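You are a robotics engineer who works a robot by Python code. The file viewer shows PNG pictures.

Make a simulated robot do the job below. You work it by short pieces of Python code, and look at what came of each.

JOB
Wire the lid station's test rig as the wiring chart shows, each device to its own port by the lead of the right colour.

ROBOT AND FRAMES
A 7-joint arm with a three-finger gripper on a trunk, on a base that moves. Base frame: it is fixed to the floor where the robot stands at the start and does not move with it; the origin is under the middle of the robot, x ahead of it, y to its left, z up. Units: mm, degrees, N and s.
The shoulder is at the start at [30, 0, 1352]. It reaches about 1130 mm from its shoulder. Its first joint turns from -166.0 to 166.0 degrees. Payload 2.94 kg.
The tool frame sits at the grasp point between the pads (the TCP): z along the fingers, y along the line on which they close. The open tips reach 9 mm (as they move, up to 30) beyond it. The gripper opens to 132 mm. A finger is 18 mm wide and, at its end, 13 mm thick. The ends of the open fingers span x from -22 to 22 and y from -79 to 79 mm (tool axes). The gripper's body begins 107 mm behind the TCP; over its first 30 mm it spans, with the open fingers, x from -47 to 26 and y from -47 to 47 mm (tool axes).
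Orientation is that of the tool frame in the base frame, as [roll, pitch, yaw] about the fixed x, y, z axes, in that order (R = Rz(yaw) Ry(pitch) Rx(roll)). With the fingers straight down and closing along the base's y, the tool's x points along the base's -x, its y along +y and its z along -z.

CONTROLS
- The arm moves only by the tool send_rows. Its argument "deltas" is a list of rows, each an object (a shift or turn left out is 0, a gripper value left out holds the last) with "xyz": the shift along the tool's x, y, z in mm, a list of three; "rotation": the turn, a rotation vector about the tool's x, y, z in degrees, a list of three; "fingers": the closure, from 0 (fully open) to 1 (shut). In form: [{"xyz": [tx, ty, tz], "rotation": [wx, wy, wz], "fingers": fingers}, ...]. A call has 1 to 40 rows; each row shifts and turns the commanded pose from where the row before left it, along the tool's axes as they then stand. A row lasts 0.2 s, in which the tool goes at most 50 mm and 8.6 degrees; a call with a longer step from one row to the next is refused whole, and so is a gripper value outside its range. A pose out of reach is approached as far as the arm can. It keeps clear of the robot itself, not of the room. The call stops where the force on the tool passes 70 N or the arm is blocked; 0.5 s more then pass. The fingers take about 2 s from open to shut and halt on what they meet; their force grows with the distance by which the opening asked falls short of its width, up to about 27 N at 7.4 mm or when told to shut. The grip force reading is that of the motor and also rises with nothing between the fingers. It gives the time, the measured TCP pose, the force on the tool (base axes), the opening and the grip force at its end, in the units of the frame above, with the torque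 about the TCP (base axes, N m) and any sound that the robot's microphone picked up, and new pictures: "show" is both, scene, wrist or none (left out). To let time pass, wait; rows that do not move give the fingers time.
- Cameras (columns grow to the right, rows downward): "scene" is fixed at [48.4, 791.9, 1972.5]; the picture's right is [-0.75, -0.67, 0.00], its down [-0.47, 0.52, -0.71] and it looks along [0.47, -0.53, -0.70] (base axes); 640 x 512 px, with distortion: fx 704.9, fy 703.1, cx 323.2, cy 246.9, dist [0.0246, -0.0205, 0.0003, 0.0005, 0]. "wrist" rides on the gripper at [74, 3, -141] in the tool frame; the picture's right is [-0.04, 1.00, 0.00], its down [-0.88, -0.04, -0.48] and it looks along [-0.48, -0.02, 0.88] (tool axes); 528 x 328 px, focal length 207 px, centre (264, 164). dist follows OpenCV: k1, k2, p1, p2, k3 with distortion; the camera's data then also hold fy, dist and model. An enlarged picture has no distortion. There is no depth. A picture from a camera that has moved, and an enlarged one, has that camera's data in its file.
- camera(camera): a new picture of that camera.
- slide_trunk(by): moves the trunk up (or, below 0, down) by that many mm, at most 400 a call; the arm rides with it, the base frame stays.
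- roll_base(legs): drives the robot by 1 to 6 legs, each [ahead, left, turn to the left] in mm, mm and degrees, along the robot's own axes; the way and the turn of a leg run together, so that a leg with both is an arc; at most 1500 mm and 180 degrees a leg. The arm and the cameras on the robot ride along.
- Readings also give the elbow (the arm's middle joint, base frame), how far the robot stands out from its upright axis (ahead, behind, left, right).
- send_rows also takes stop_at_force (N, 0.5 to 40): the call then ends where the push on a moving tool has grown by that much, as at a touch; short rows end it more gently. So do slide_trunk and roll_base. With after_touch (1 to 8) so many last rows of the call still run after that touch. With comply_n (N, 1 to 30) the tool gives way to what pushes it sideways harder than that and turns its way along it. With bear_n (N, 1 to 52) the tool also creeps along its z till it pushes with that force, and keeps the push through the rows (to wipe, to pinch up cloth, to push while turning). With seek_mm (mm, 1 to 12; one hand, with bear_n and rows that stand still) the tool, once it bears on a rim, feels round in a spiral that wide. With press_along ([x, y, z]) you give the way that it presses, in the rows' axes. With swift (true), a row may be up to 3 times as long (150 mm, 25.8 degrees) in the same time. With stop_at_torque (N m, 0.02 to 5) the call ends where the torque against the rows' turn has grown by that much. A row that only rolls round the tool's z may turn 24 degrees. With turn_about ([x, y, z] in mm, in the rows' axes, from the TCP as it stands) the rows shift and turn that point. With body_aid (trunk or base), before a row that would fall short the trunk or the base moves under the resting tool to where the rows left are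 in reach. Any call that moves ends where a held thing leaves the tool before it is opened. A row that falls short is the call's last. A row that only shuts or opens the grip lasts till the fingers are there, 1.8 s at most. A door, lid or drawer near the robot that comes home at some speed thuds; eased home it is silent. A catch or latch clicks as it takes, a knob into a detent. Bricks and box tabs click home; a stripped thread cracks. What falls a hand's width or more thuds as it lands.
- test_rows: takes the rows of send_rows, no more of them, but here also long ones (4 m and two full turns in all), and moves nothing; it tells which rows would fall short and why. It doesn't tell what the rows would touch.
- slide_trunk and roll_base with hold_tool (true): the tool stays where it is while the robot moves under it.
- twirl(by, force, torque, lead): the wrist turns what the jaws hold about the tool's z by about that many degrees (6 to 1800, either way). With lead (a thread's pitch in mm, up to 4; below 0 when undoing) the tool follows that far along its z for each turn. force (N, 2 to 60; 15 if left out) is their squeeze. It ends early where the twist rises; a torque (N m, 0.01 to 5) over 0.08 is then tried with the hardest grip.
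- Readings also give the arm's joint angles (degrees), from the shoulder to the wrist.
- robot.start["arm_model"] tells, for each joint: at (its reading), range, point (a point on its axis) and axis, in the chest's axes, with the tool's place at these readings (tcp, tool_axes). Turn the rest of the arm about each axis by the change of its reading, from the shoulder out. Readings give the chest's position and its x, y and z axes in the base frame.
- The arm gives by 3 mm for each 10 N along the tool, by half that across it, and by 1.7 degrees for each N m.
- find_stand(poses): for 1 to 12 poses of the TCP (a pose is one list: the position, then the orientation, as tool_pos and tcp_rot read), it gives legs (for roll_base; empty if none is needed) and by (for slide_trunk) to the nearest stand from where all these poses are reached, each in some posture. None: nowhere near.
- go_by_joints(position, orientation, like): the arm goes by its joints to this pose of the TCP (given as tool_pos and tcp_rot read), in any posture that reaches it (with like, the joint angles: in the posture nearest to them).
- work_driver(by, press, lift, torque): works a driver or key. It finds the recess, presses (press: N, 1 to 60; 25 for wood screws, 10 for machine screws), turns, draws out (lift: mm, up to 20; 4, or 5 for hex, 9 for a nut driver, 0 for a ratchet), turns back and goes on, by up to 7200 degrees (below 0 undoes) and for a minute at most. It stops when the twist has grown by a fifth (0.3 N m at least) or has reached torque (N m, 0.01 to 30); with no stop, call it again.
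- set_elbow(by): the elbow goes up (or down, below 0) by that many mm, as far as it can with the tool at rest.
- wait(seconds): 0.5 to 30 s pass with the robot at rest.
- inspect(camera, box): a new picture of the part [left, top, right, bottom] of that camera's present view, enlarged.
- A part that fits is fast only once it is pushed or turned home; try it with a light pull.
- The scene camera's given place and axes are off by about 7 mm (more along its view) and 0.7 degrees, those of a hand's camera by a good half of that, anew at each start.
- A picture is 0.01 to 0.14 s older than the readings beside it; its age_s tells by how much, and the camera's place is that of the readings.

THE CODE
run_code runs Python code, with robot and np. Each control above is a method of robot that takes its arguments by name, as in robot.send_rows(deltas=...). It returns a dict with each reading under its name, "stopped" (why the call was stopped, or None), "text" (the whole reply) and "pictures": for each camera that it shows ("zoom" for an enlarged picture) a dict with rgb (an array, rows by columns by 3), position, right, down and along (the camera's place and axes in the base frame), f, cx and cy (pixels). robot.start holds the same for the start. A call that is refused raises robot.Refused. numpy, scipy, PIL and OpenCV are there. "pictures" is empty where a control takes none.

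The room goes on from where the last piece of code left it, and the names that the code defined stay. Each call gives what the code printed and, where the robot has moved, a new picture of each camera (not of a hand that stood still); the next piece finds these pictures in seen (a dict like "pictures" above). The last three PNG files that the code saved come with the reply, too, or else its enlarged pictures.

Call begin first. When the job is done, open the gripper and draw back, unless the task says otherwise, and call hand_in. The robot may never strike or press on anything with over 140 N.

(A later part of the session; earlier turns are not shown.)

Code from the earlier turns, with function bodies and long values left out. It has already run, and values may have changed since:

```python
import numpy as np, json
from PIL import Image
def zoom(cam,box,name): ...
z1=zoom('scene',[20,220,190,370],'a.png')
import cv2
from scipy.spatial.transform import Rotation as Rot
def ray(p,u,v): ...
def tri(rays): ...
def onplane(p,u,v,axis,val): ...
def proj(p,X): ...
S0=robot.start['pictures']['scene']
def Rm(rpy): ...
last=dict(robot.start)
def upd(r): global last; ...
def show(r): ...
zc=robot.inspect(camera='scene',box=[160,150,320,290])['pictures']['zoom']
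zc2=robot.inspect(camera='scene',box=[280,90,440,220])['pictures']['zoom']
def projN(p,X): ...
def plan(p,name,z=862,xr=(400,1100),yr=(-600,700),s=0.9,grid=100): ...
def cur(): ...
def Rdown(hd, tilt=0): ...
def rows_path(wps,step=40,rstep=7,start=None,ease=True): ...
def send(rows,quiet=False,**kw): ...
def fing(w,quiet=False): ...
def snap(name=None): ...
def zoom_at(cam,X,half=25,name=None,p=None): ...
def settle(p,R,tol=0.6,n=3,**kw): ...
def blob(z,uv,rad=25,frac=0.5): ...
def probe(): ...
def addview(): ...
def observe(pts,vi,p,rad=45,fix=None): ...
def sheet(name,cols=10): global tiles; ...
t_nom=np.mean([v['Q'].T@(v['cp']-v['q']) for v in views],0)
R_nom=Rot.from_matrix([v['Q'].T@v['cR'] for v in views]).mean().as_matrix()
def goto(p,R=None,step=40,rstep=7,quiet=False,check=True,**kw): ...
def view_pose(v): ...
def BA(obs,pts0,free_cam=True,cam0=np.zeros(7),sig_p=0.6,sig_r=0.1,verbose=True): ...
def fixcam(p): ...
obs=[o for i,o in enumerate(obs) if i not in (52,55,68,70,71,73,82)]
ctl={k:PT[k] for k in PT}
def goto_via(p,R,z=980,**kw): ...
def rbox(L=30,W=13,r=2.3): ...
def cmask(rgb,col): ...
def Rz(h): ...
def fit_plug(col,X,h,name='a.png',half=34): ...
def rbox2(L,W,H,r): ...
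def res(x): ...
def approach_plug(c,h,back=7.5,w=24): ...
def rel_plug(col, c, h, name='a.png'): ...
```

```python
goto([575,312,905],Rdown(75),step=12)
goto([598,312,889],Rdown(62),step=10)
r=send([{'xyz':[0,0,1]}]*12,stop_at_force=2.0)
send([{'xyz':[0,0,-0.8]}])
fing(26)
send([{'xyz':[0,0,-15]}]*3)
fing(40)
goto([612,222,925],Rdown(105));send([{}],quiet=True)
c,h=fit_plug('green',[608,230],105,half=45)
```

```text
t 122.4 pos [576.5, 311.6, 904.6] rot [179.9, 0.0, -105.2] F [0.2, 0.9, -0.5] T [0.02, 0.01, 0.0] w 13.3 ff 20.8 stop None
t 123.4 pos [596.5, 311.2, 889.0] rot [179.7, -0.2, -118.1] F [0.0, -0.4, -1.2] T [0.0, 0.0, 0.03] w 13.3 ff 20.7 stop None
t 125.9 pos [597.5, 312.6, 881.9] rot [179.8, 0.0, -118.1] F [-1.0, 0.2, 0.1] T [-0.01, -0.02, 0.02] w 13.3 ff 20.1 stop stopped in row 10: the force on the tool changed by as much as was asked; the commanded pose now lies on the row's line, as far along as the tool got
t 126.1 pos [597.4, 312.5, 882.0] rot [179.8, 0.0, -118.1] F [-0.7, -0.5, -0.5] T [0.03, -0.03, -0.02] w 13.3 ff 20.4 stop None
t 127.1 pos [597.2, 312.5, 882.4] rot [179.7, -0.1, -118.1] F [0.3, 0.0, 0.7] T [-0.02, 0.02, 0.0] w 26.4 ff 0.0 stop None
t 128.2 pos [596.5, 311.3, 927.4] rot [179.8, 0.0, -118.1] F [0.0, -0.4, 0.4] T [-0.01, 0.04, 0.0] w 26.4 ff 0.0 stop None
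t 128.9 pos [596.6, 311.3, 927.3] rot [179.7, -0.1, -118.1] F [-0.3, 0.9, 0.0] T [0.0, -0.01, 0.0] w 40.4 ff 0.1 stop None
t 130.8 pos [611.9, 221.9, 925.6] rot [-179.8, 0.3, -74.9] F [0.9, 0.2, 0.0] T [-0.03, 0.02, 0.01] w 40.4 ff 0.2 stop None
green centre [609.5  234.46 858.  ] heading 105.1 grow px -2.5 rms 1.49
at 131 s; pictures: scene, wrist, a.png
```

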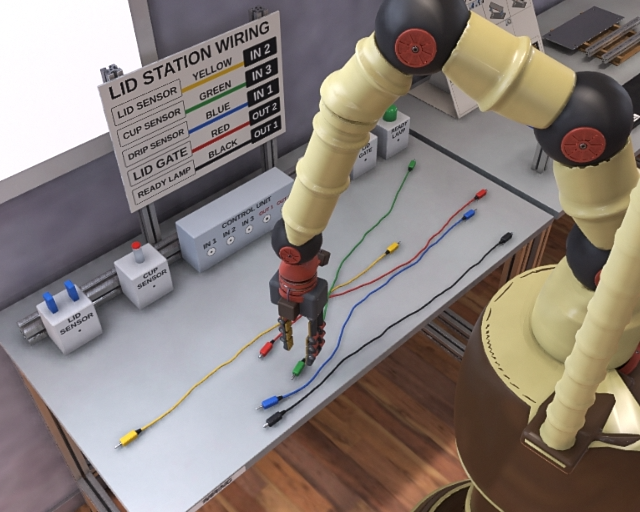

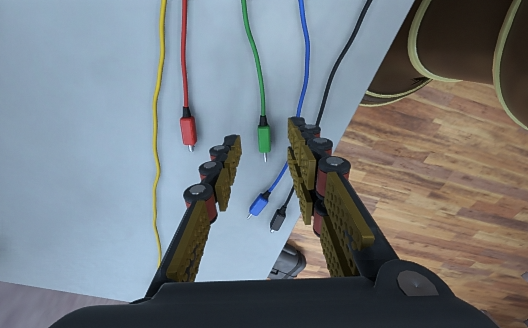

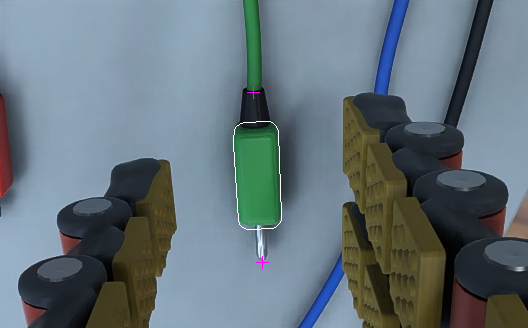

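```python
cG,hG=c,h
HD=-5.45; dI=Rz(HD)[:,0]; dL=Rz(HD)[:,1]
def onface(p,u,v,X0=None):
    X0=ctl['IN3'] if X0 is None else X0
    o,d=ray(p,u,v); return o+d*((X0-o)@dI)/(d@dI)
off=ctl['IN3']-onface(zc,352,289);print(off)
dev={'CUP':onface(z1,486,225)+off,'LID':onface(z1,234,377)+off,'DRIP':onface(zc2,203,356)+off,'GATE':onface(zc2,341,273)+off,'LAMP':onface(zc2,470,196)+off}
print(dev)
for k in dev: dev[k][2]=895.4
fing(132)
goto([700,250,970],Rdown(50))
for P,h,pts in [([850,290,935],-5,['CUP']),([800,330,935],15,['CUP','LID']),([850,380,935],15,['CUP','LID']),([840,430,935],-5,['LID']),([780,270,935],-5,['CUP','LID'])]:
    r=goto(P,Rdown(h),quiet=True)
    if r['stopped']: break
    send([{}],quiet=True)
    vi,p=addview(); observe({k:dev[k] for k in pts},vi,p,rad=55,fix=fixcam)
    print(vi,last['joint angles'])
sheet('a.png')
```

```text
[  0.13   1.35 -10.5 ]
{'CUP': array([954.24, 296.77, 892.86]), 'LID': array([970.26, 464.65, 890.98]), 'DRIP': array([ 907.25, -195.71,  896.96]), 'GATE': array([ 895.97, -313.96,  898.05]), 'LAMP': array([ 884.71, -432.02,  898.64])}
t 132.9 pos [612.2, 222.4, 924.9] rot [179.9, 0.1, -75.0] F [0.5, -0.4, 0.5] T [0.02, 0.02, 0.03] w 131.8 ff 0.1 stop None
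t 135.0 pos [700.3, 249.7, 970.3] rot [-179.7, 0.1, -130.2] F [0.8, -0.2, -0.6] T [-0.01, -0.01, -0.01] w 131.8 ff 0.1 stop None
22 [-24.2, 48.9, 15.8, 71.6, -0.2, 43.2, 29.2]
23 [-28.7, 45.4, 17.8, 75.8, 0.4, 40.8, 13.2]
24 [-30.1, 54.8, 12.8, 63.3, 0.4, 48.9, 14.7]
25 [-33.9, 58.1, 11.3, 59.0, -0.3, 51.3, 39.3]
26 [-25.0, 39.2, 22.1, 82.9, 0.0, 35.5, 29.7]
at 145 s; pictures: scene, wrist, a.png
```

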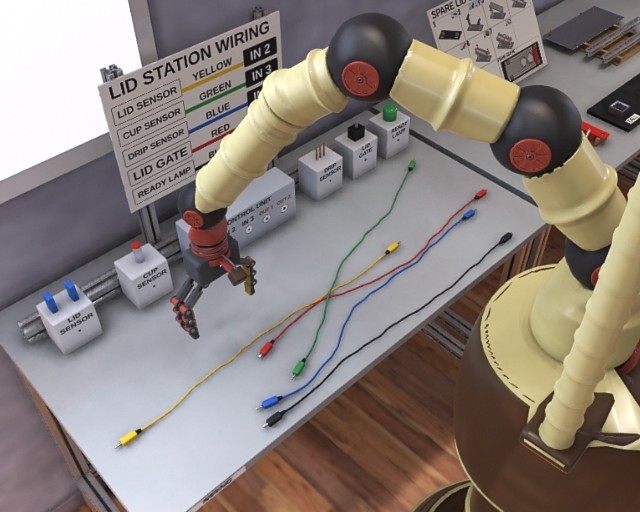

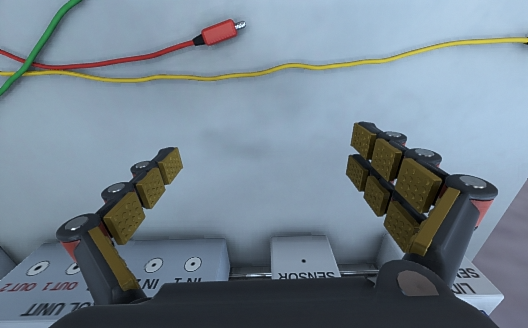

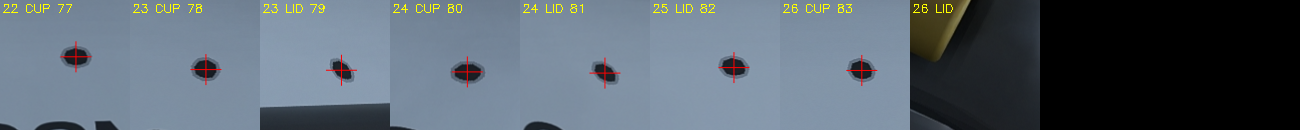

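```python
goto([780,50,960],Rdown(-5))
for P,h,pts in [([820,-150,935],-5,['DRIP','GATE']),([800,-250,935],-5,['DRIP','GATE']),([830,-320,935],-5,['GATE']),([790,-380,935],-5,['GATE','LAMP']),([820,-430,935],-5,['LAMP']),([750,-330,945],-25,['LAMP','GATE']),([750,-200,945],-5,['DRIP'])]:
    r=goto(P,Rdown(h),quiet=True)
    if r['stopped']: break
    send([{}],quiet=True)
    vi,p=addview(); observe({k:dev[k] for k in pts},vi,p,rad=55,fix=fixcam)
    print(vi,last['joint angles'])
sheet('a.png')
```

```text
t 147.0 pos [779.8, 47.5, 958.0] rot [180.0, 0.0, 175.2] F [0.6, 0.0, 0.3] T [-0.01, 0.0, 0.02] w 131.8 ff 0.0 stop None
27 [13.5, 38.2, 23.5, 82.3, 0.4, 35.7, -8.7]
28 [22.6, 39.8, 22.9, 79.9, 0.1, 37.1, -17.6]
29 [26.9, 47.1, 19.1, 70.1, 0.1, 43.3, -21.9]
30 [32.8, 46.2, 19.6, 70.9, 0.2, 42.9, -27.9]
31 [34.6, 54.5, 15.1, 60.4, 0.2, 49.8, -30.1]
32 [30.8, 37.3, 24.3, 81.3, -0.1, 36.9, -5.7]
33 [20.1, 30.8, 28.0, 89.4, -0.2, 31.5, -15.2]
at 160 s; pictures: scene, wrist, a.png
```

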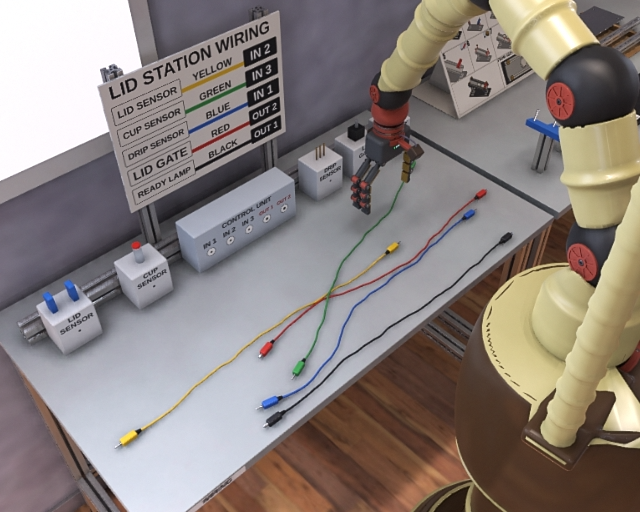

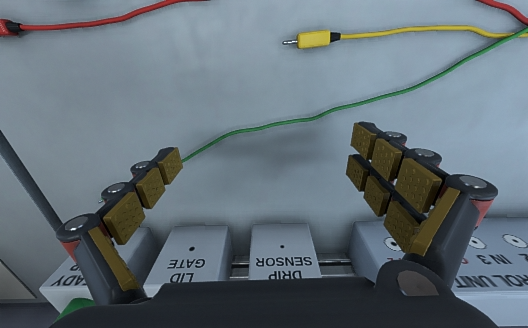

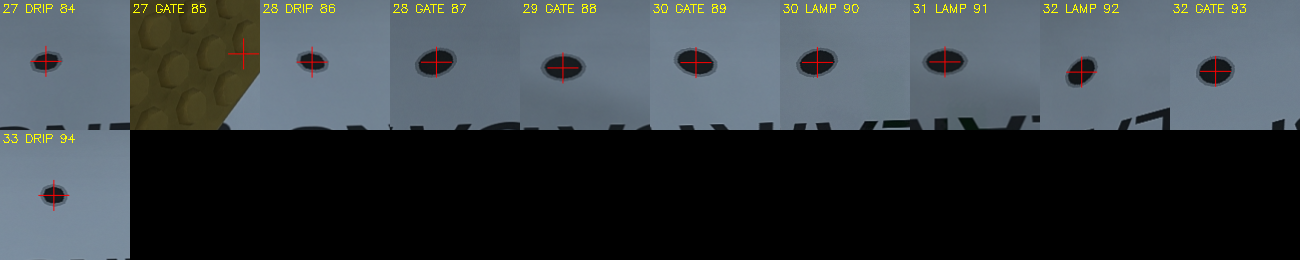

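```python
del obs[85]
camc,PT,s=BA(obs,{**ctl,**dev})
for k in PT: print(k,(PT[k]-PT['IN3'])@Rz(HD))
def pick(col,c,h,back=7.5,w=26):
    P,R=approach_plug(c,h,back,w=max(w,26))
    c2,h2=fit_plug(col,c,h,half=38)
    return c2,h2
def down_close(c2,h2,back=7.5,w=24):
    q,Q=cur(); t=Q.T@(c2-q)
    hq=np.degrees(np.arctan2(-Q[1,0],-Q[0,0])); dh=(h2-hq+180)%360-180
    print('rel',t,'dh',dh)
    if abs(last['grip_width']-w)>3: fing(w,quiet=True)
    send([{'xyz':[float(t[0]+back),float(t[1]),0],'rotation':[0,0,float(-dh)]},{'xyz':[0,0,9]}],quiet=True)
    r=send([{'xyz':[0,0,1]}]*14,stop_at_force=2.0,quiet=True)
    if not r['stopped'] or r['tool_pos'][2]>882.5: print('CHECK the height'); return False
    send([{'xyz':[0,0,-1.5]},{}],quiet=True)
    fing(2,quiet=True);send([{},{}])
    return True
goto([700,100,970],Rdown(50))
goto([612,225,930],Rdown(hG))
c2,h2=pick('green',cG,hG)
```

```text
cam [-0.5927, 2.8447, 2.7693, -0.0654, 0.1319, 0.3241, -0.0005] sd [0.5  0.59 1.24 0.09 0.09 0.09 0.  ]
rms px 0.0840613086871912 D rms [0.26 0.26 0.27 0.04 0.03 0.02]
CUP [952.94 299.5  897.13] [1.62 0.55 1.79]
DRIP [ 904.81 -198.55  897.07] [1.67 0.53 1.97]
GATE [ 895.28 -317.74  895.28] [1.06 0.48 1.56]
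IN1 [940.75 154.49 895.32] [0.47 0.45 1.08]
IN2 [935.79 102.49 895.3 ] [0.41 0.37 1.07]
IN3 [930.76  50.51 895.33] [0.36 0.34 1.06]
LAMP [ 883.61 -437.38  895.37] [1.27 0.77 1.78]
LID [968.79 467.91 897.35] [1.76 0.99 1.89]
OUT1 [925.84  -1.44 895.36] [0.35 0.35 1.05]
OUT2 [920.78 -53.37 895.34] [0.4  0.4  1.05]
CUP [ -1.57 249.98   1.8 ]
DRIP [  -2.18 -250.39    1.74]
GATE [  -0.34 -369.96   -0.05]
IN1 [  0.07 104.47  -0.01]
IN2 [ 0.07 52.23 -0.03]
IN3 [0. 0. 0.]
LAMP [  -0.6  -490.16    0.04]
LID [ -1.79 419.12   2.03]
OUT1 [  0.03 -52.18   0.04]
OUT2 [  -0.07 -104.36    0.01]
t 162.6 pos [700.1, 100.7, 970.5] rot [-179.9, 0.1, -130.2] F [0.7, -0.3, -0.1] T [0.0, -0.01, 0.0] w 131.8 ff 0.0 stop None
t 165.3 pos [613.8, 225.5, 928.7] rot [179.9, -0.4, -74.9] F [0.2, -0.7, -0.2] T [0.02, -0.03, -0.03] w 131.8 ff 0.0 stop None
green centre [609.39 233.86 858.  ] heading 105.4 grow px -3.8 rms 1.95
at 169 s; pictures: scene, wrist, a.png
```

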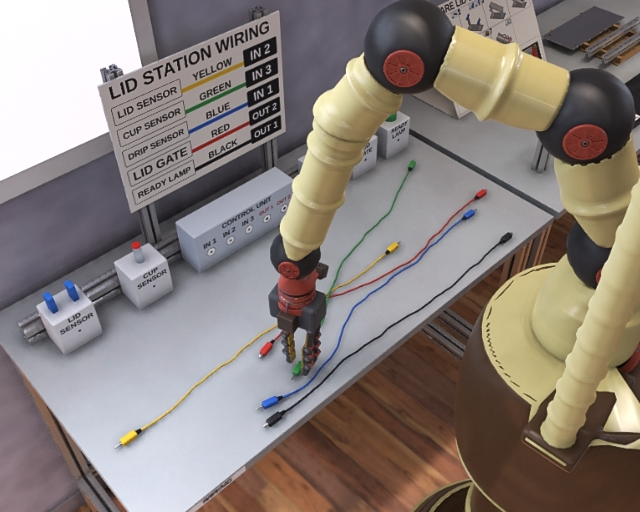

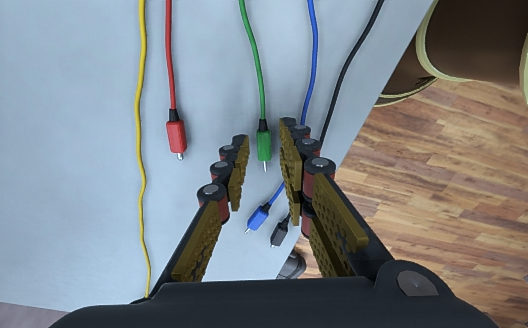

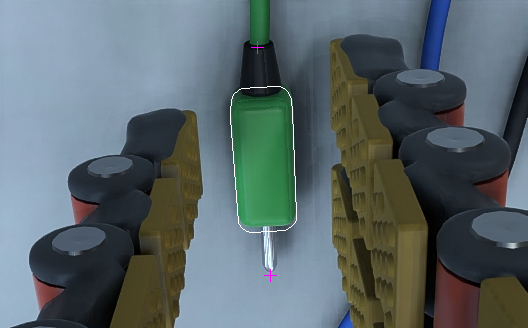

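```python
SK={}
for k in PT:
    l=(PT[k]-PT['IN3'])@dL; SK[k]=PT['IN3']+l*dL
ok=down_close(c2,h2,back=8)
if ok:
    send([{'xyz':[0,0,-10]}]*3+[{}])
    zG=zoom('wrist',[220,135,308,190],'a.png')
    zoom_at('scene',cur()[0]+[0,0,-10],42,'b.png')
```

```text
rel [-6.71 -0.11 38.22] dh 0.2645624655596066
t 172.9 pos [612.1, 226.8, 880.0] rot [179.9, 0.1, -74.4] F [0.2, 0.1, 0.4] T [0.01, 0.01, -0.01] w 26.6 ff 0.1 stop stopped in row 11: the force on the tool changed by as much as was asked; the commanded pose now lies on the row's line, as far along as the tool got
t 175.3 pos [610.2, 224.6, 880.3] rot [179.9, 0.0, -74.4] F [0.3, -0.4, -0.4] T [0.01, -0.03, 0.02] w 13.3 ff 26.9 stop None
t 176.4 pos [610.1, 225.4, 912.2] rot [179.9, 0.1, -74.4] F [0.5, -0.2, 0.2] T [0.0, 0.01, 0.0] w 13.3 ff 26.7 stop None
at 176 s; pictures: scene, wrist, a.png, b.png
```

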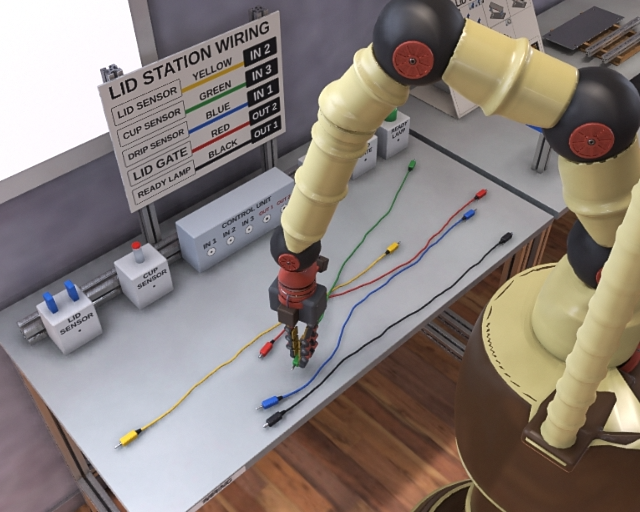

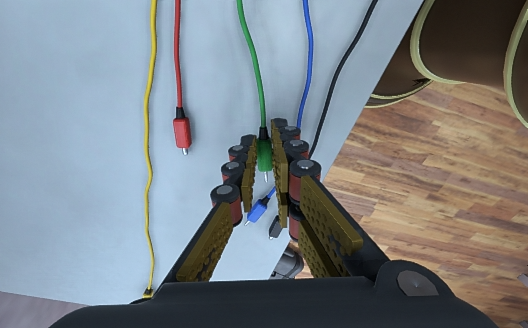

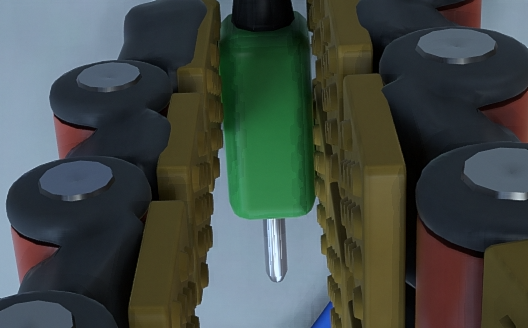

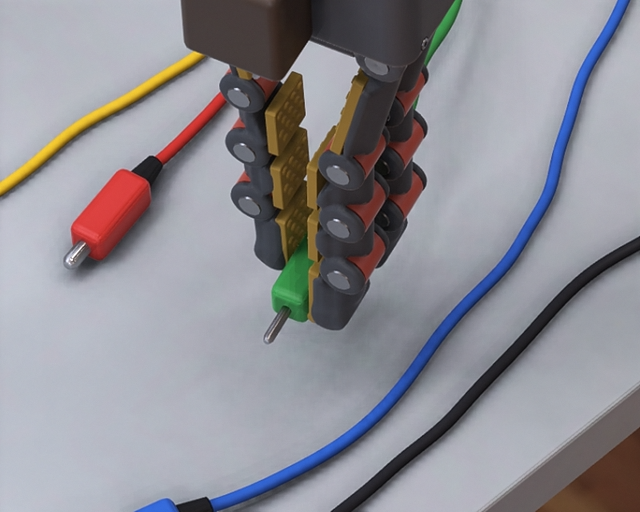

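```python
def camT():
    return t_nom+R_nom@camc[:3], R_nom@Rot.from_rotvec(np.radians(camc[3:6])).as_matrix()
def tray(z,u,v):
    t,R=camT(); d=R@np.array([(u-z['cx'])/z['f'],(v-z['cy'])/z['f'],1]); return t,d/np.linalg.norm(d)
def tplane(z,u,v,axis,val):
    o,d=tray(z,u,v); return o+d*(val-o[axis])/d[axis]
def tproj(z,X):
    t,R=camT(); y=R.T@(np.array(X,float)-t); return np.array([z['cx']+z['f']*y[0]/y[2],z['cy']+z['f']*y[1]/y[2]])
ZA=22.7
tipT=tplane(zG,277,281,0+2,ZA);print(tipT,tplane(zG,274,218,2,ZA),tplane(zG,262,15,2,ZA))
RI=Rdown(HD)
def front(k,tipT,gap,R=None):
    R=RI if R is None else R
    return SK[k]-gap*dI-R@tipT
send(rows_path([([630,190,1020],Rdown(100)),([700,170,1100],Rdown(70)),([800,230,1060],Rdown(25)),([850,300,980],RI)],step=22,rstep=5))
goto(front('CUP',tipT,35),RI,step=15)
send([{}]*2)
```

```text
[-36.12  -0.03  22.7 ] [-24.61  -0.    22.7 ] [ 8.44 -0.25 22.7 ]
t 182.5 pos [852.1, 299.4, 979.6] rot [-179.9, 0.2, 174.3] F [-0.3, -0.4, -0.3] T [-0.01, -0.03, -0.03] w 13.3 ff 26.8 stop None
t 184.0 pos [882.9, 306.8, 918.2] rot [179.5, 0.0, 174.5] F [-0.1, 0.6, -0.4] T [-0.02, -0.01, 0.01] w 13.3 ff 27.2 stop None
t 184.5 pos [883.1, 306.4, 917.6] rot [179.5, 0.0, 174.5] F [0.2, 0.2, -0.1] T [0.01, 0.03, -0.02] w 13.3 ff 27.0 stop None
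at 185 s; pictures: scene, wrist
```

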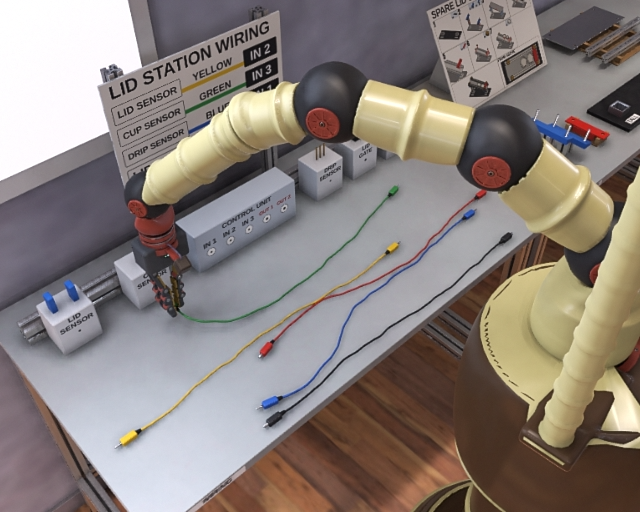

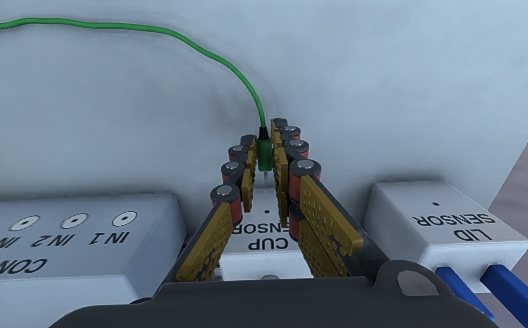

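```python
def look(k,tipT,name='a.png',box=[220,150,308,205]):
    z=robot.inspect(camera='wrist',box=box)['pictures']['zoom']
    zf=fixcam(z)
    uv=proj(zf,SK[k]); b=blob(z,uv,32)
    im=z['rgb'].copy()
    ut=tproj(z,tipT); 
    cv2.drawMarker(im,(int(round(ut[0])),int(round(ut[1]))),(255,0,255),0,8,1)
    out=None
    if b is not None:
        cv2.drawMarker(im,(int(round(b[0][0])),int(round(b[0][1]))),(255,0,0),0,8,1)
        q,Q=cur()
        Hf=onface(zf,*b[0]); Hz=onplane(zf,*b[0],2,SK[k][2])
        t,R=camT(); cR=np.array([zf['right'],zf['down'],zf['along']]).T
        toT=lambda X: t+R@cR.T@(X-zf['position'])
        print('hole-tip by face',toT(Hf)-tipT,'by height',toT(Hz)-tipT,'hole world',Hf-SK[k])
        out=(toT(Hf)+toT(Hz))/2-tipT
    Image.fromarray(cv2.resize(im,None,fx=2,fy=2,interpolation=cv2.INTER_CUBIC)).save(name)
    return out
goto(front('CUP',tipT,7),RI,step=8,stop_at_force=4);send([{}]*2)
e=look('CUP',tipT)
zs=zoom_at('scene',SK['CUP']-10*dI,30,'b.png')
```

```text
t 186.2 pos [910.9, 304.4, 919.7] rot [180.0, 0.1, 174.5] F [0.7, 0.3, -0.4] T [-0.01, 0.03, -0.02] w 13.3 ff 26.6 stop None
t 186.6 pos [910.8, 304.5, 919.4] rot [180.0, 0.0, 174.5] F [-0.5, 0.9, -0.3] T [-0.01, 0.05, 0.02] w 13.3 ff 27.0 stop None
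hole-tip by face [-7.49 -0.66  1.82] by height [-6.65 -0.64  0.62] hole world [-0.02 -0.06 -1.2 ]
at 187 s; pictures: scene, wrist, a.png, b.png
```

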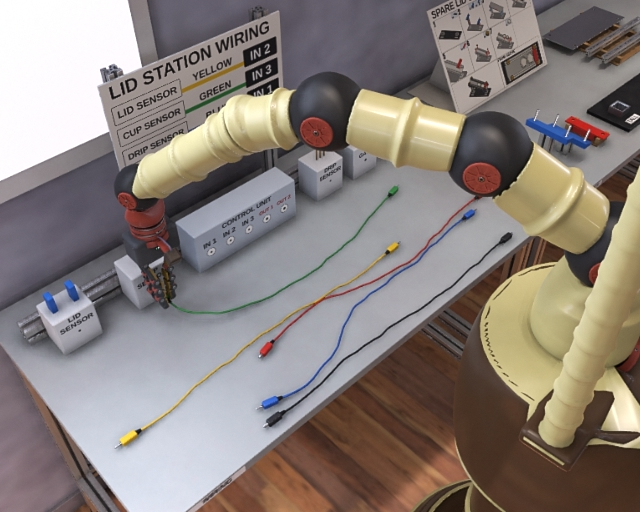

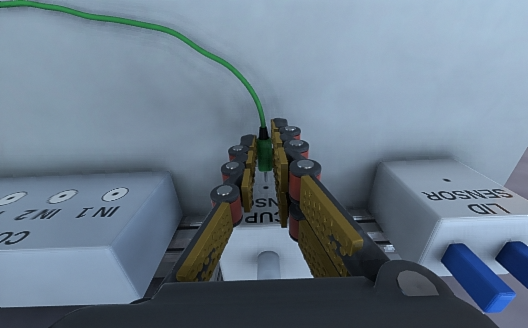

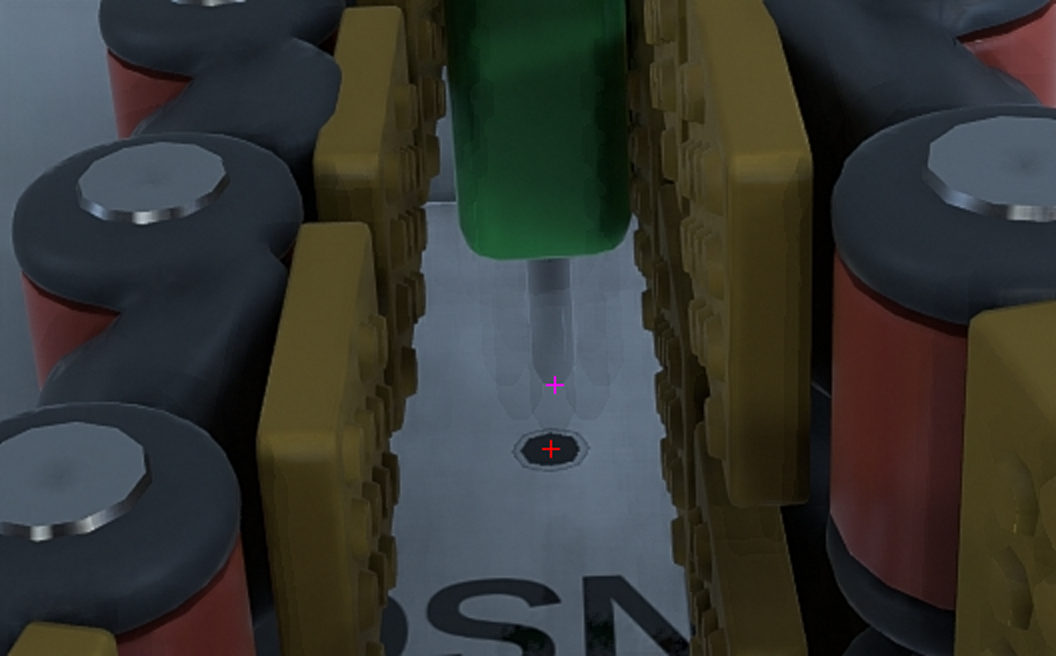

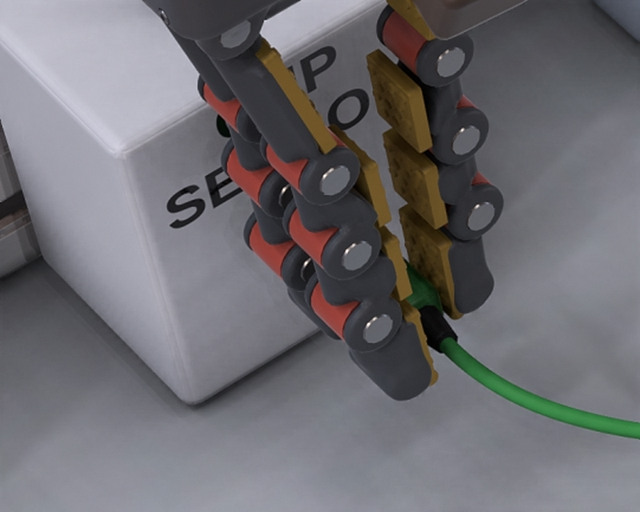

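```python
send([{'xyz':[-3,-0.4,1.1]},{}])
e=look('CUP',tipT)
r=send([{'xyz':[-1,0,0]}]*12,stop_at_force=4);print(r['text'])
print('tip depth',(cur()[0]+cur()[1]@tipT-SK['CUP'])@Rz(HD))
zoom('wrist',[220,150,308,205],'b.png')
```

```text
t 187.2 pos [913.7, 303.5, 917.1] rot [180.0, 0.0, 174.5] F [-0.1, -0.3, -0.6] T [-0.02, 0.01, 0.03] w 13.3 ff 26.5 stop None
hole-tip by face [-4.32 -0.48 -0.15] by height [-3.78 -0.47 -0.93] hole world [-0.    0.14 -0.77]
t 189.5 pos [919.6, 303.0, 918.6] rot [-179.9, 0.0, 174.6] F [-0.8, 0.3, 1.1] T [0.03, -0.09, 0.01] w 13.3 ff 26.9 stop stopped in row 9: the force on the tool changed by as much as was asked; the commanded pose now lies on the row's line, as far along as the tool got
time: 189.5
tool_pos: [919.6, 303.0, 918.6]
tcp_rot: [-179.9, 0.0, 174.6]
contact_force: [-0.8, 0.3, 1.1]
torque: [0.03, -0.09, 0.01]
grip_width: 13.3
finger_force: 26.9
joint angles: [-22.8, 59.8, 14.6, 52.8, -0.1, 52.4, 28.3]
elbow: [584.7, 163.8, 1411.6]
joints allow a turn about the tool's z of: [140.0, -200.0]
trunk travel left (down, up): [-341.0, 199.0]
robot x, y, heading: [168.5, 0.0, -0.2]
stands out: [813.0, 277.0, 362.0, 270.0]
chest position: [176.4, 4.2, 1278.3]
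chest axes: [[1.0, -0.0012, -0.0064], [0.0012, 1.0, -0.0035], [0.0064, 0.0035, 1.0]]
stopped in row 9: the force on the tool changed by as much as was asked; the commanded pose now lies on the row's line, as far along as the tool got
tip depth [1.03 0.28 0.57]
at 189 s; pictures: scene, wrist, a.png, b.png
```

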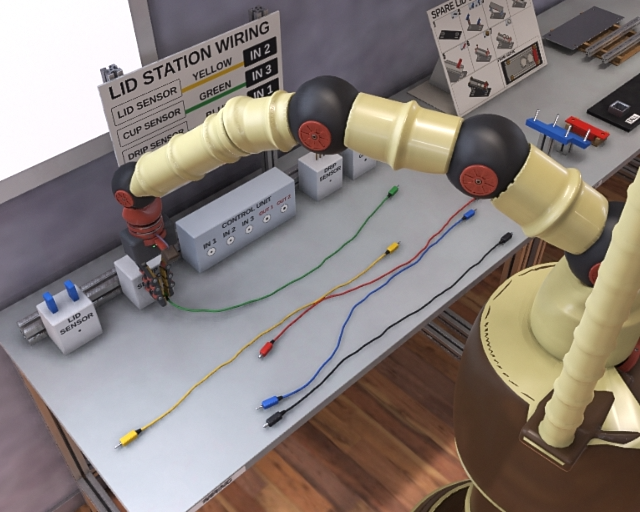

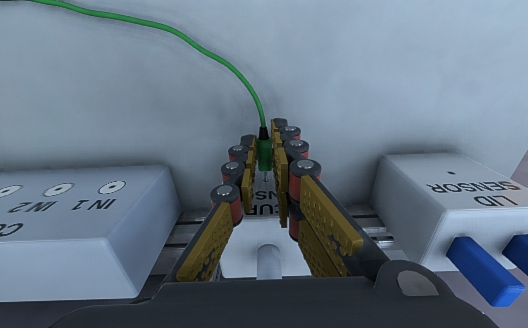

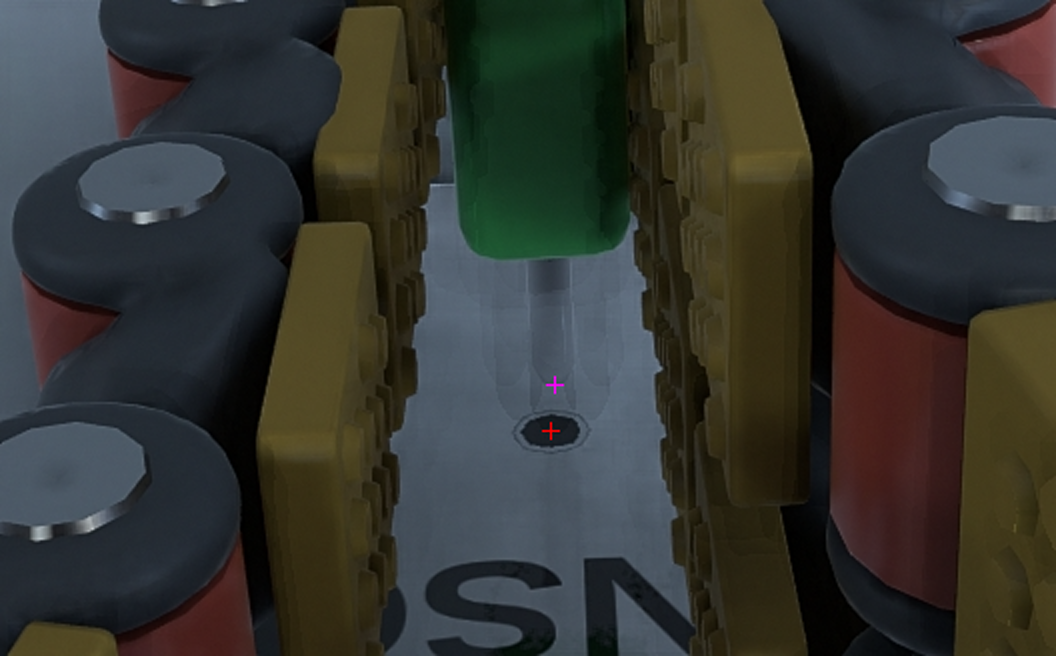

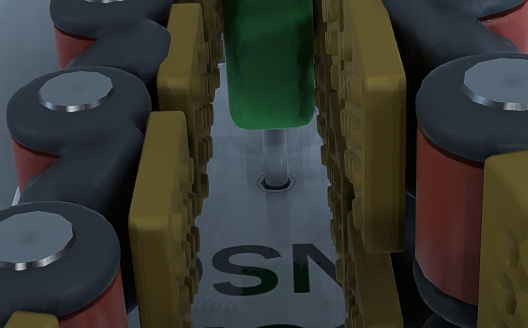

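```python
def depth(k,tipT):
    q,Q=cur(); return (q+Q@tipT-SK[k])@Rz(HD)
def sound(r):
    return [l for l in r['text'].split('\n') if 'sound' in l.lower() or 'click' in l.lower() or 'heard' in l.lower()]
r=send([{'xyz':[0,0,-0.7]},{}])
r=send([{'xyz':[-1,0,0]}]*8+[{},{}],stop_at_force=10);print(depth('CUP',tipT),sound(r))
zoom('wrist',[220,150,308,205],'b.png')
```

```text
t 189.9 pos [919.3, 302.9, 918.5] rot [-179.9, -0.2, 174.6] F [0.0, 0.7, 1.0] T [0.02, -0.03, -0.02] w 13.3 ff 27.0 stop None
t 192.1 pos [926.0, 302.0, 918.8] rot [-179.9, -0.3, 174.5] F [-6.2, -0.1, 4.7] T [-0.07, -0.01, -0.03] w 13.3 ff 26.7 stop None
[ 7.38 -0.17  0.58] []
at 192 s; pictures: scene, wrist, b.png
```

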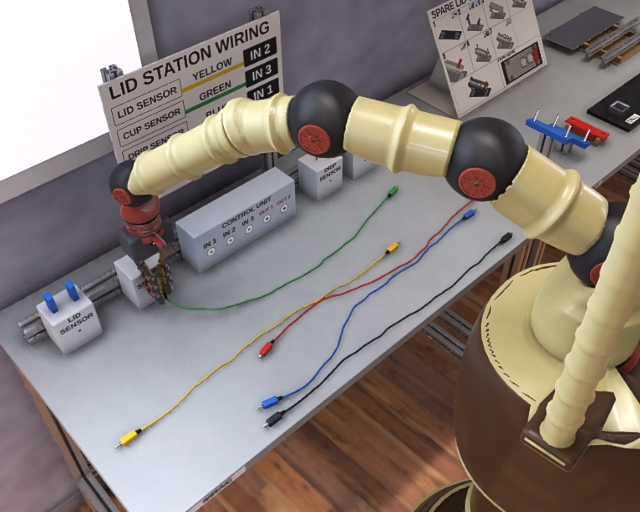

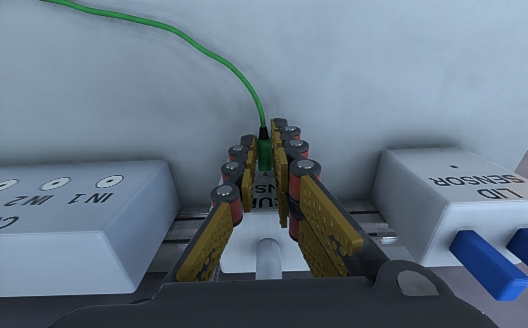

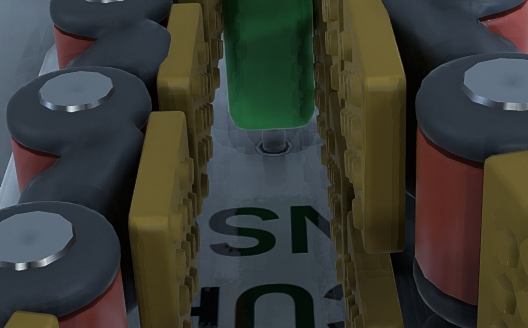

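```python
def Ft():
    q,Q=cur(); return Q.T@np.array(last['contact_force'],float)
def push(k,tipT,n=6,step=1.5,fmax=18,gain=0.7):
    for i in range(n):
        F=Ft()
        if F[0]>fmax: break
        cy=float(np.clip(F[1]*0.15*gain,-0.8,0.8)) if abs(F[1])>0.8 else 0
        cz=float(np.clip(F[2]*0.3*gain,-1,1)) if abs(F[2])>0.8 else 0
        r=send([{'xyz':[-step,cy,cz]},{},{},{}],quiet=True)
        print('depth',depth(k,tipT),'F tool',Ft(),'T',r['torque'],sound(r))
send([{'xyz':[0,0,-1.2]},{},{},{}])
push('CUP',tipT,n=5)
zoom('wrist',[220,135,308,190],'b.png')
```

```text
t 193.0 pos [926.1, 302.0, 918.8] rot [-179.9, -0.3, 174.5] F [-5.1, -0.5, 2.4] T [-0.01, 0.04, 0.01] w 13.3 ff 26.8 stop None
depth [ 7.64 -0.06  0.72] F tool [ 6.55  0.09 -1.15] T [0.04, 0.13, 0.06] []
depth [ 8.79  1.1  -0.04] F tool [ 9.52  0.7  -1.22] T [0.03, 0.18, 0.03] []
depth [ 9.14  1.03 -0.1 ] F tool [10.15 -0.08 -1.19] T [0.06, 0.18, 0.02] []
depth [ 8.61 -1.08  2.11] F tool [12.11  0.21 -1.91] T [-0.01, 0.21, 0.04] []
depth [13.21 -0.91  0.43] F tool [8.61 0.78 0.  ] T [0.02, 0.19, 0.03] ['heard: snap']
at 198 s; pictures: scene, wrist, b.png
```

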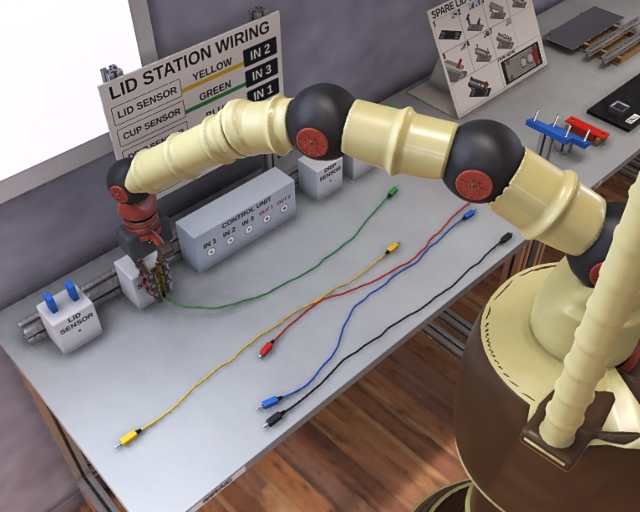

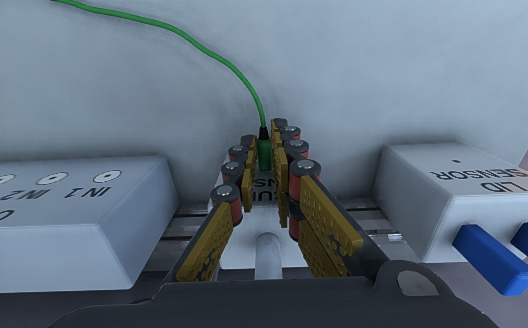

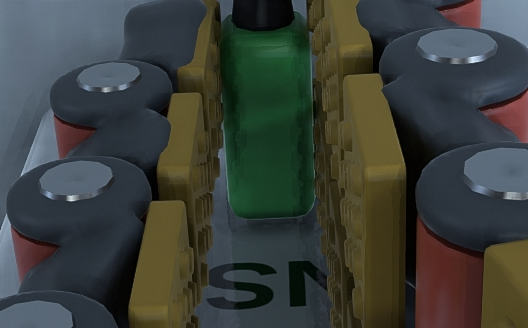

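```python
push('CUP',tipT,n=2,step=1.2,fmax=15)
zoom('wrist',[220,135,308,190],'a.png')
def unload(k,tipT,target=0.0,n=6):
    for i in range(n):
        F=Ft()
        if abs(F[0]-target)<1.0 and abs(F[1])<1.5 and abs(F[2])<1.5: break
        send([{'xyz':[float(np.clip((F[0]-target)*0.2,-1.5,2)),float(F[1]*0.12),float(F[2]*0.2)]},{},{},{}],quiet=True)
        print('  depth',depth(k,tipT),'F tool',Ft(),sound(last))
unload('CUP',tipT)
unload('CUP',tipT,-3)
zoom('wrist',[220,135,308,190],'b.png')
```

```text
depth [13.51 -0.92  0.43] F tool [ 9.6  -0.52 -0.68] T [-0.02, 0.15, 0.06] []
depth [13.53 -0.95  0.41] F tool [12.19 -0.87 -0.7 ] T [0.02, 0.2, 0.04] []
  depth [13.48 -0.92  0.37] F tool [ 8.14  2.14 -0.19] []
  depth [13.63 -0.96  0.52] F tool [ 3.71 -1.06  1.03] []
  depth [13.53 -0.91  0.42] F tool [2.26 0.7  2.41] []
  depth [13.53 -0.97  0.52] F tool [ 1.81 -0.65  4.92] []
  depth [13.57 -0.93  0.48] F tool [0.71 0.35 4.3 ] []
  depth [13.51 -0.84  0.45] F tool [ 0.29 -0.13 -0.7 ] []
  depth [13.59 -0.84  0.57] F tool [0.45 0.56 0.3 ] []
  depth [13.53 -0.95  0.54] F tool [-1.81 -0.03 -0.6 ] []
  depth [13.53 -1.01  0.44] F tool [-3.98 -0.61  0.21] []
at 207 s; pictures: scene, wrist, a.png, b.png
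```

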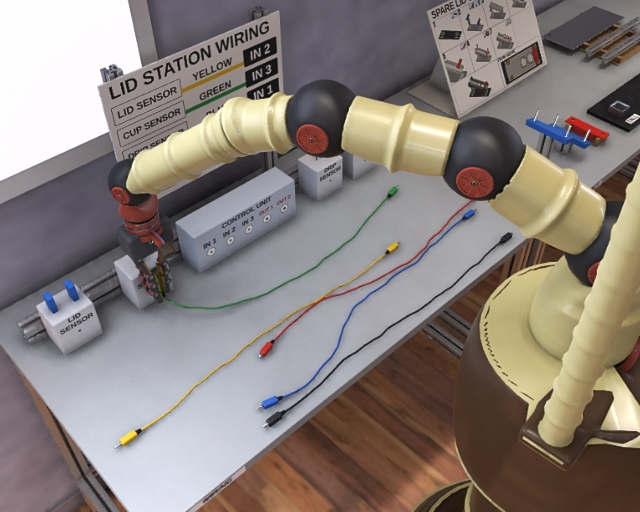

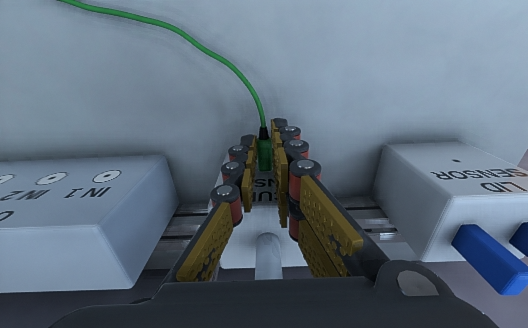

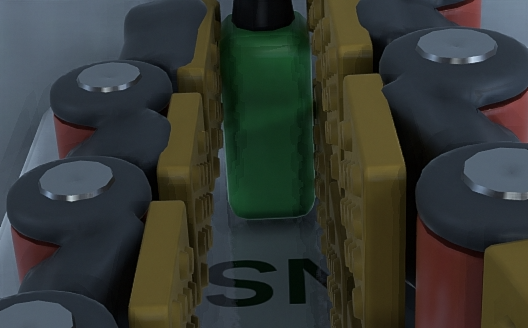

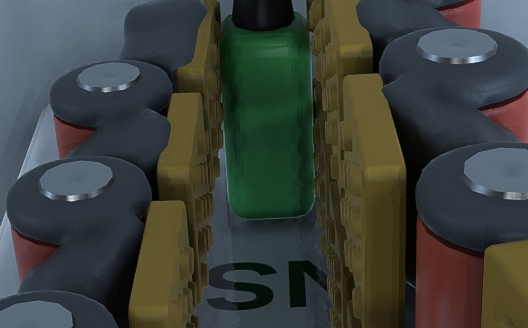

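```python
def release(w=24):
    fing(w,quiet=True); send([{}],quiet=True)
    r=send([{'xyz':[2,0,-6]},{'xyz':[2,0,-8]},{'xyz':[3,0,-12]}],stop_at_force=4,quiet=True)
    if r['stopped']: return
    send([{'xyz':[10,0,-20]}]*2)
send([{'xyz':[-1.2,0,0]},{},{}]);print(Ft())
release()
fing(60)
goto([860,200,985],Rdown(-5))
zoom_at('scene',SK['CUP']-20*dI,42,'a.png')
```

```text
t 208.1 pos [931.9, 300.7, 918.5] rot [-179.7, 0.0, 174.4] F [1.0, -0.4, 1.5] T [0.04, -0.04, 0.02] w 13.2 ff 27.2 stop None
[-1.03 -0.31 -1.5 ]
t 211.9 pos [905.0, 304.0, 983.6] rot [-179.8, 0.0, 174.5] F [-0.7, -0.2, 0.8] T [0.03, 0.01, 0.03] w 24.2 ff 0.0 stop None
t 212.8 pos [905.2, 303.9, 984.1] rot [-179.7, -0.1, 174.5] F [-0.8, 0.2, 0.4] T [-0.03, 0.02, 0.02] w 60.1 ff 0.0 stop None
t 214.0 pos [860.5, 201.4, 984.0] rot [-180.0, 0.2, 175.1] F [0.3, 0.4, -0.2] T [0.03, 0.05, 0.02] w 60.1 ff 0.0 stop None
at 214 s; pictures: scene, wrist, a.png
```

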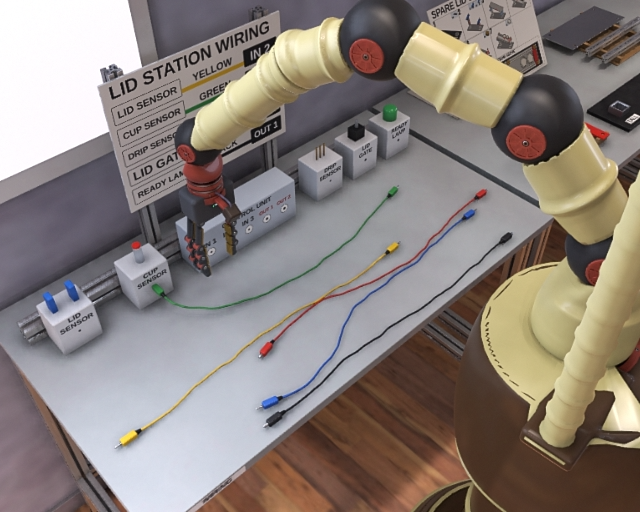

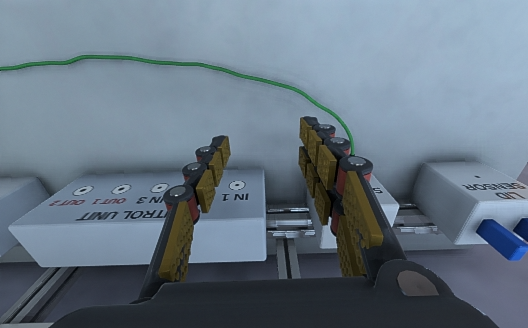

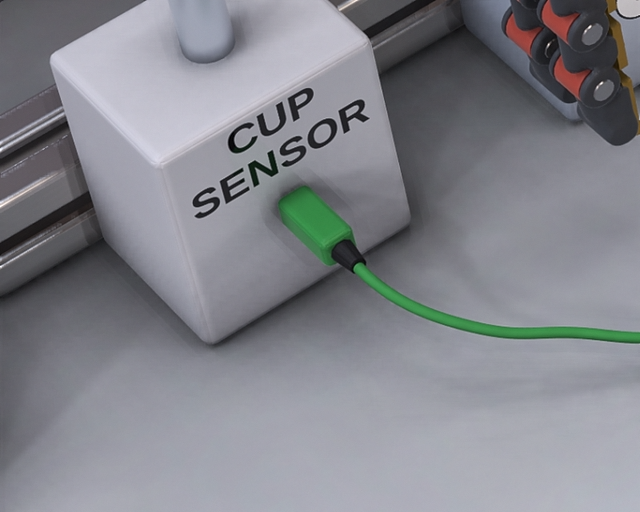

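```python
def guess(u,v):
    X=onplane(S0,u,v,2,866); return X[:2]
X=guess(393,191);print(X)
fing(40)
goto([X[0],X[1]+10,975],Rdown(-70))
goto([X[0]-3,X[1]+8,925],Rdown(-75));send([{}],quiet=True)
c,h=fit_plug('green',X,-75,half=45)
```

```text
[ 799.73 -306.73]
t 215.0 pos [860.7, 200.9, 984.4] rot [-179.9, 0.2, 175.1] F [0.8, -0.7, 0.0] T [0.0, -0.01, -0.02] w 40.0 ff 0.1 stop None
t 218.8 pos [798.2, -296.6, 974.1] rot [180.0, -0.3, 110.1] F [-0.5, 0.0, 0.1] T [-0.01, -0.01, 0.0] w 40.0 ff 0.1 stop None
t 220.3 pos [800.1, -299.6, 925.5] rot [179.9, 0.0, 105.2] F [-0.4, 0.2, -0.7] T [-0.01, -0.01, 0.04] w 40.0 ff 0.2 stop None
green centre [ 793.31 -303.11  858.  ] heading -83.3 grow px -2.5 rms 1.29
at 221 s; pictures: scene, wrist, a.png
```

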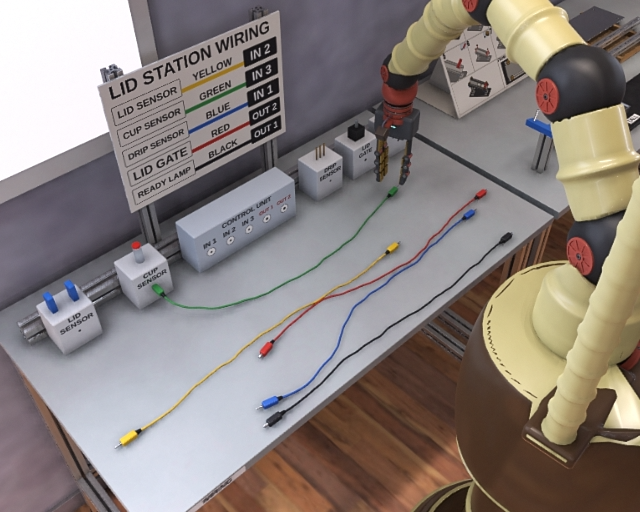

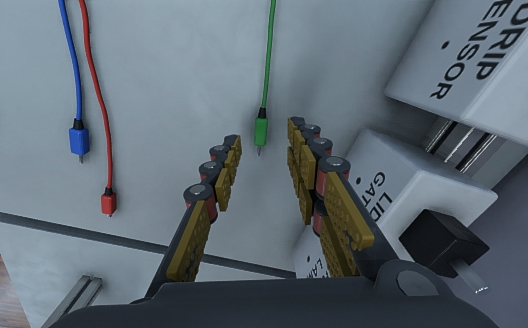

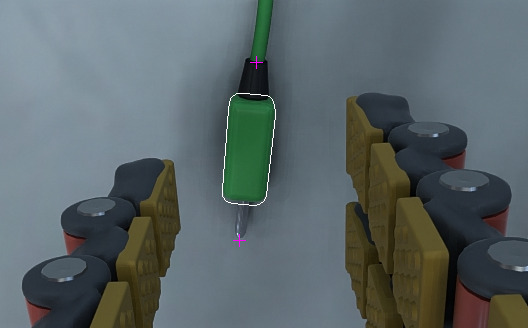

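```python
def grab(col,c,h,back=8,w=24):
    c2,h2=pick(col,c,h,back)
    if np.linalg.norm(c2-c)>3 or abs(h2-h)>5: print('fit disagrees'); return None
    if not down_close(c2,h2,back=back,w=w): return None
    send([{'xyz':[0,0,-10]}]*3+[{}])
    z=zoom('wrist',[220,135,308,190],'b.png')
    zoom_at('scene',cur()[0]+[0,0,-10],42,'c.png')
    return z
zG=grab('green',c,h)
```

```text
green centre [ 795.53 -303.36  858.  ] heading -83.1 grow px -4.1 rms 1.98
rel [-7.61 -0.01 40.56] dh 0.6104230726656112
t 226.9 pos [793.5, -293.4, 878.5] rot [-180.0, 0.0, 97.0] F [1.1, -0.1, 1.9] T [-0.01, -0.03, -0.02] w 26.0 ff 0.1 stop stopped in row 12: the force on the tool changed by as much as was asked; the commanded pose now lies on the row's line, as far along as the tool got
t 229.1 pos [792.2, -294.1, 880.6] rot [-179.9, -0.1, 97.0] F [0.0, 1.3, -0.3] T [0.0, -0.03, -0.01] w 13.6 ff 27.1 stop None
t 230.2 pos [792.9, -295.2, 911.8] rot [-179.9, -0.1, 97.0] F [-0.4, -0.3, 0.7] T [-0.02, -0.05, 0.01] w 13.6 ff 26.7 stop None
at 230 s; pictures: scene, wrist, a.png, b.png, c.png
```

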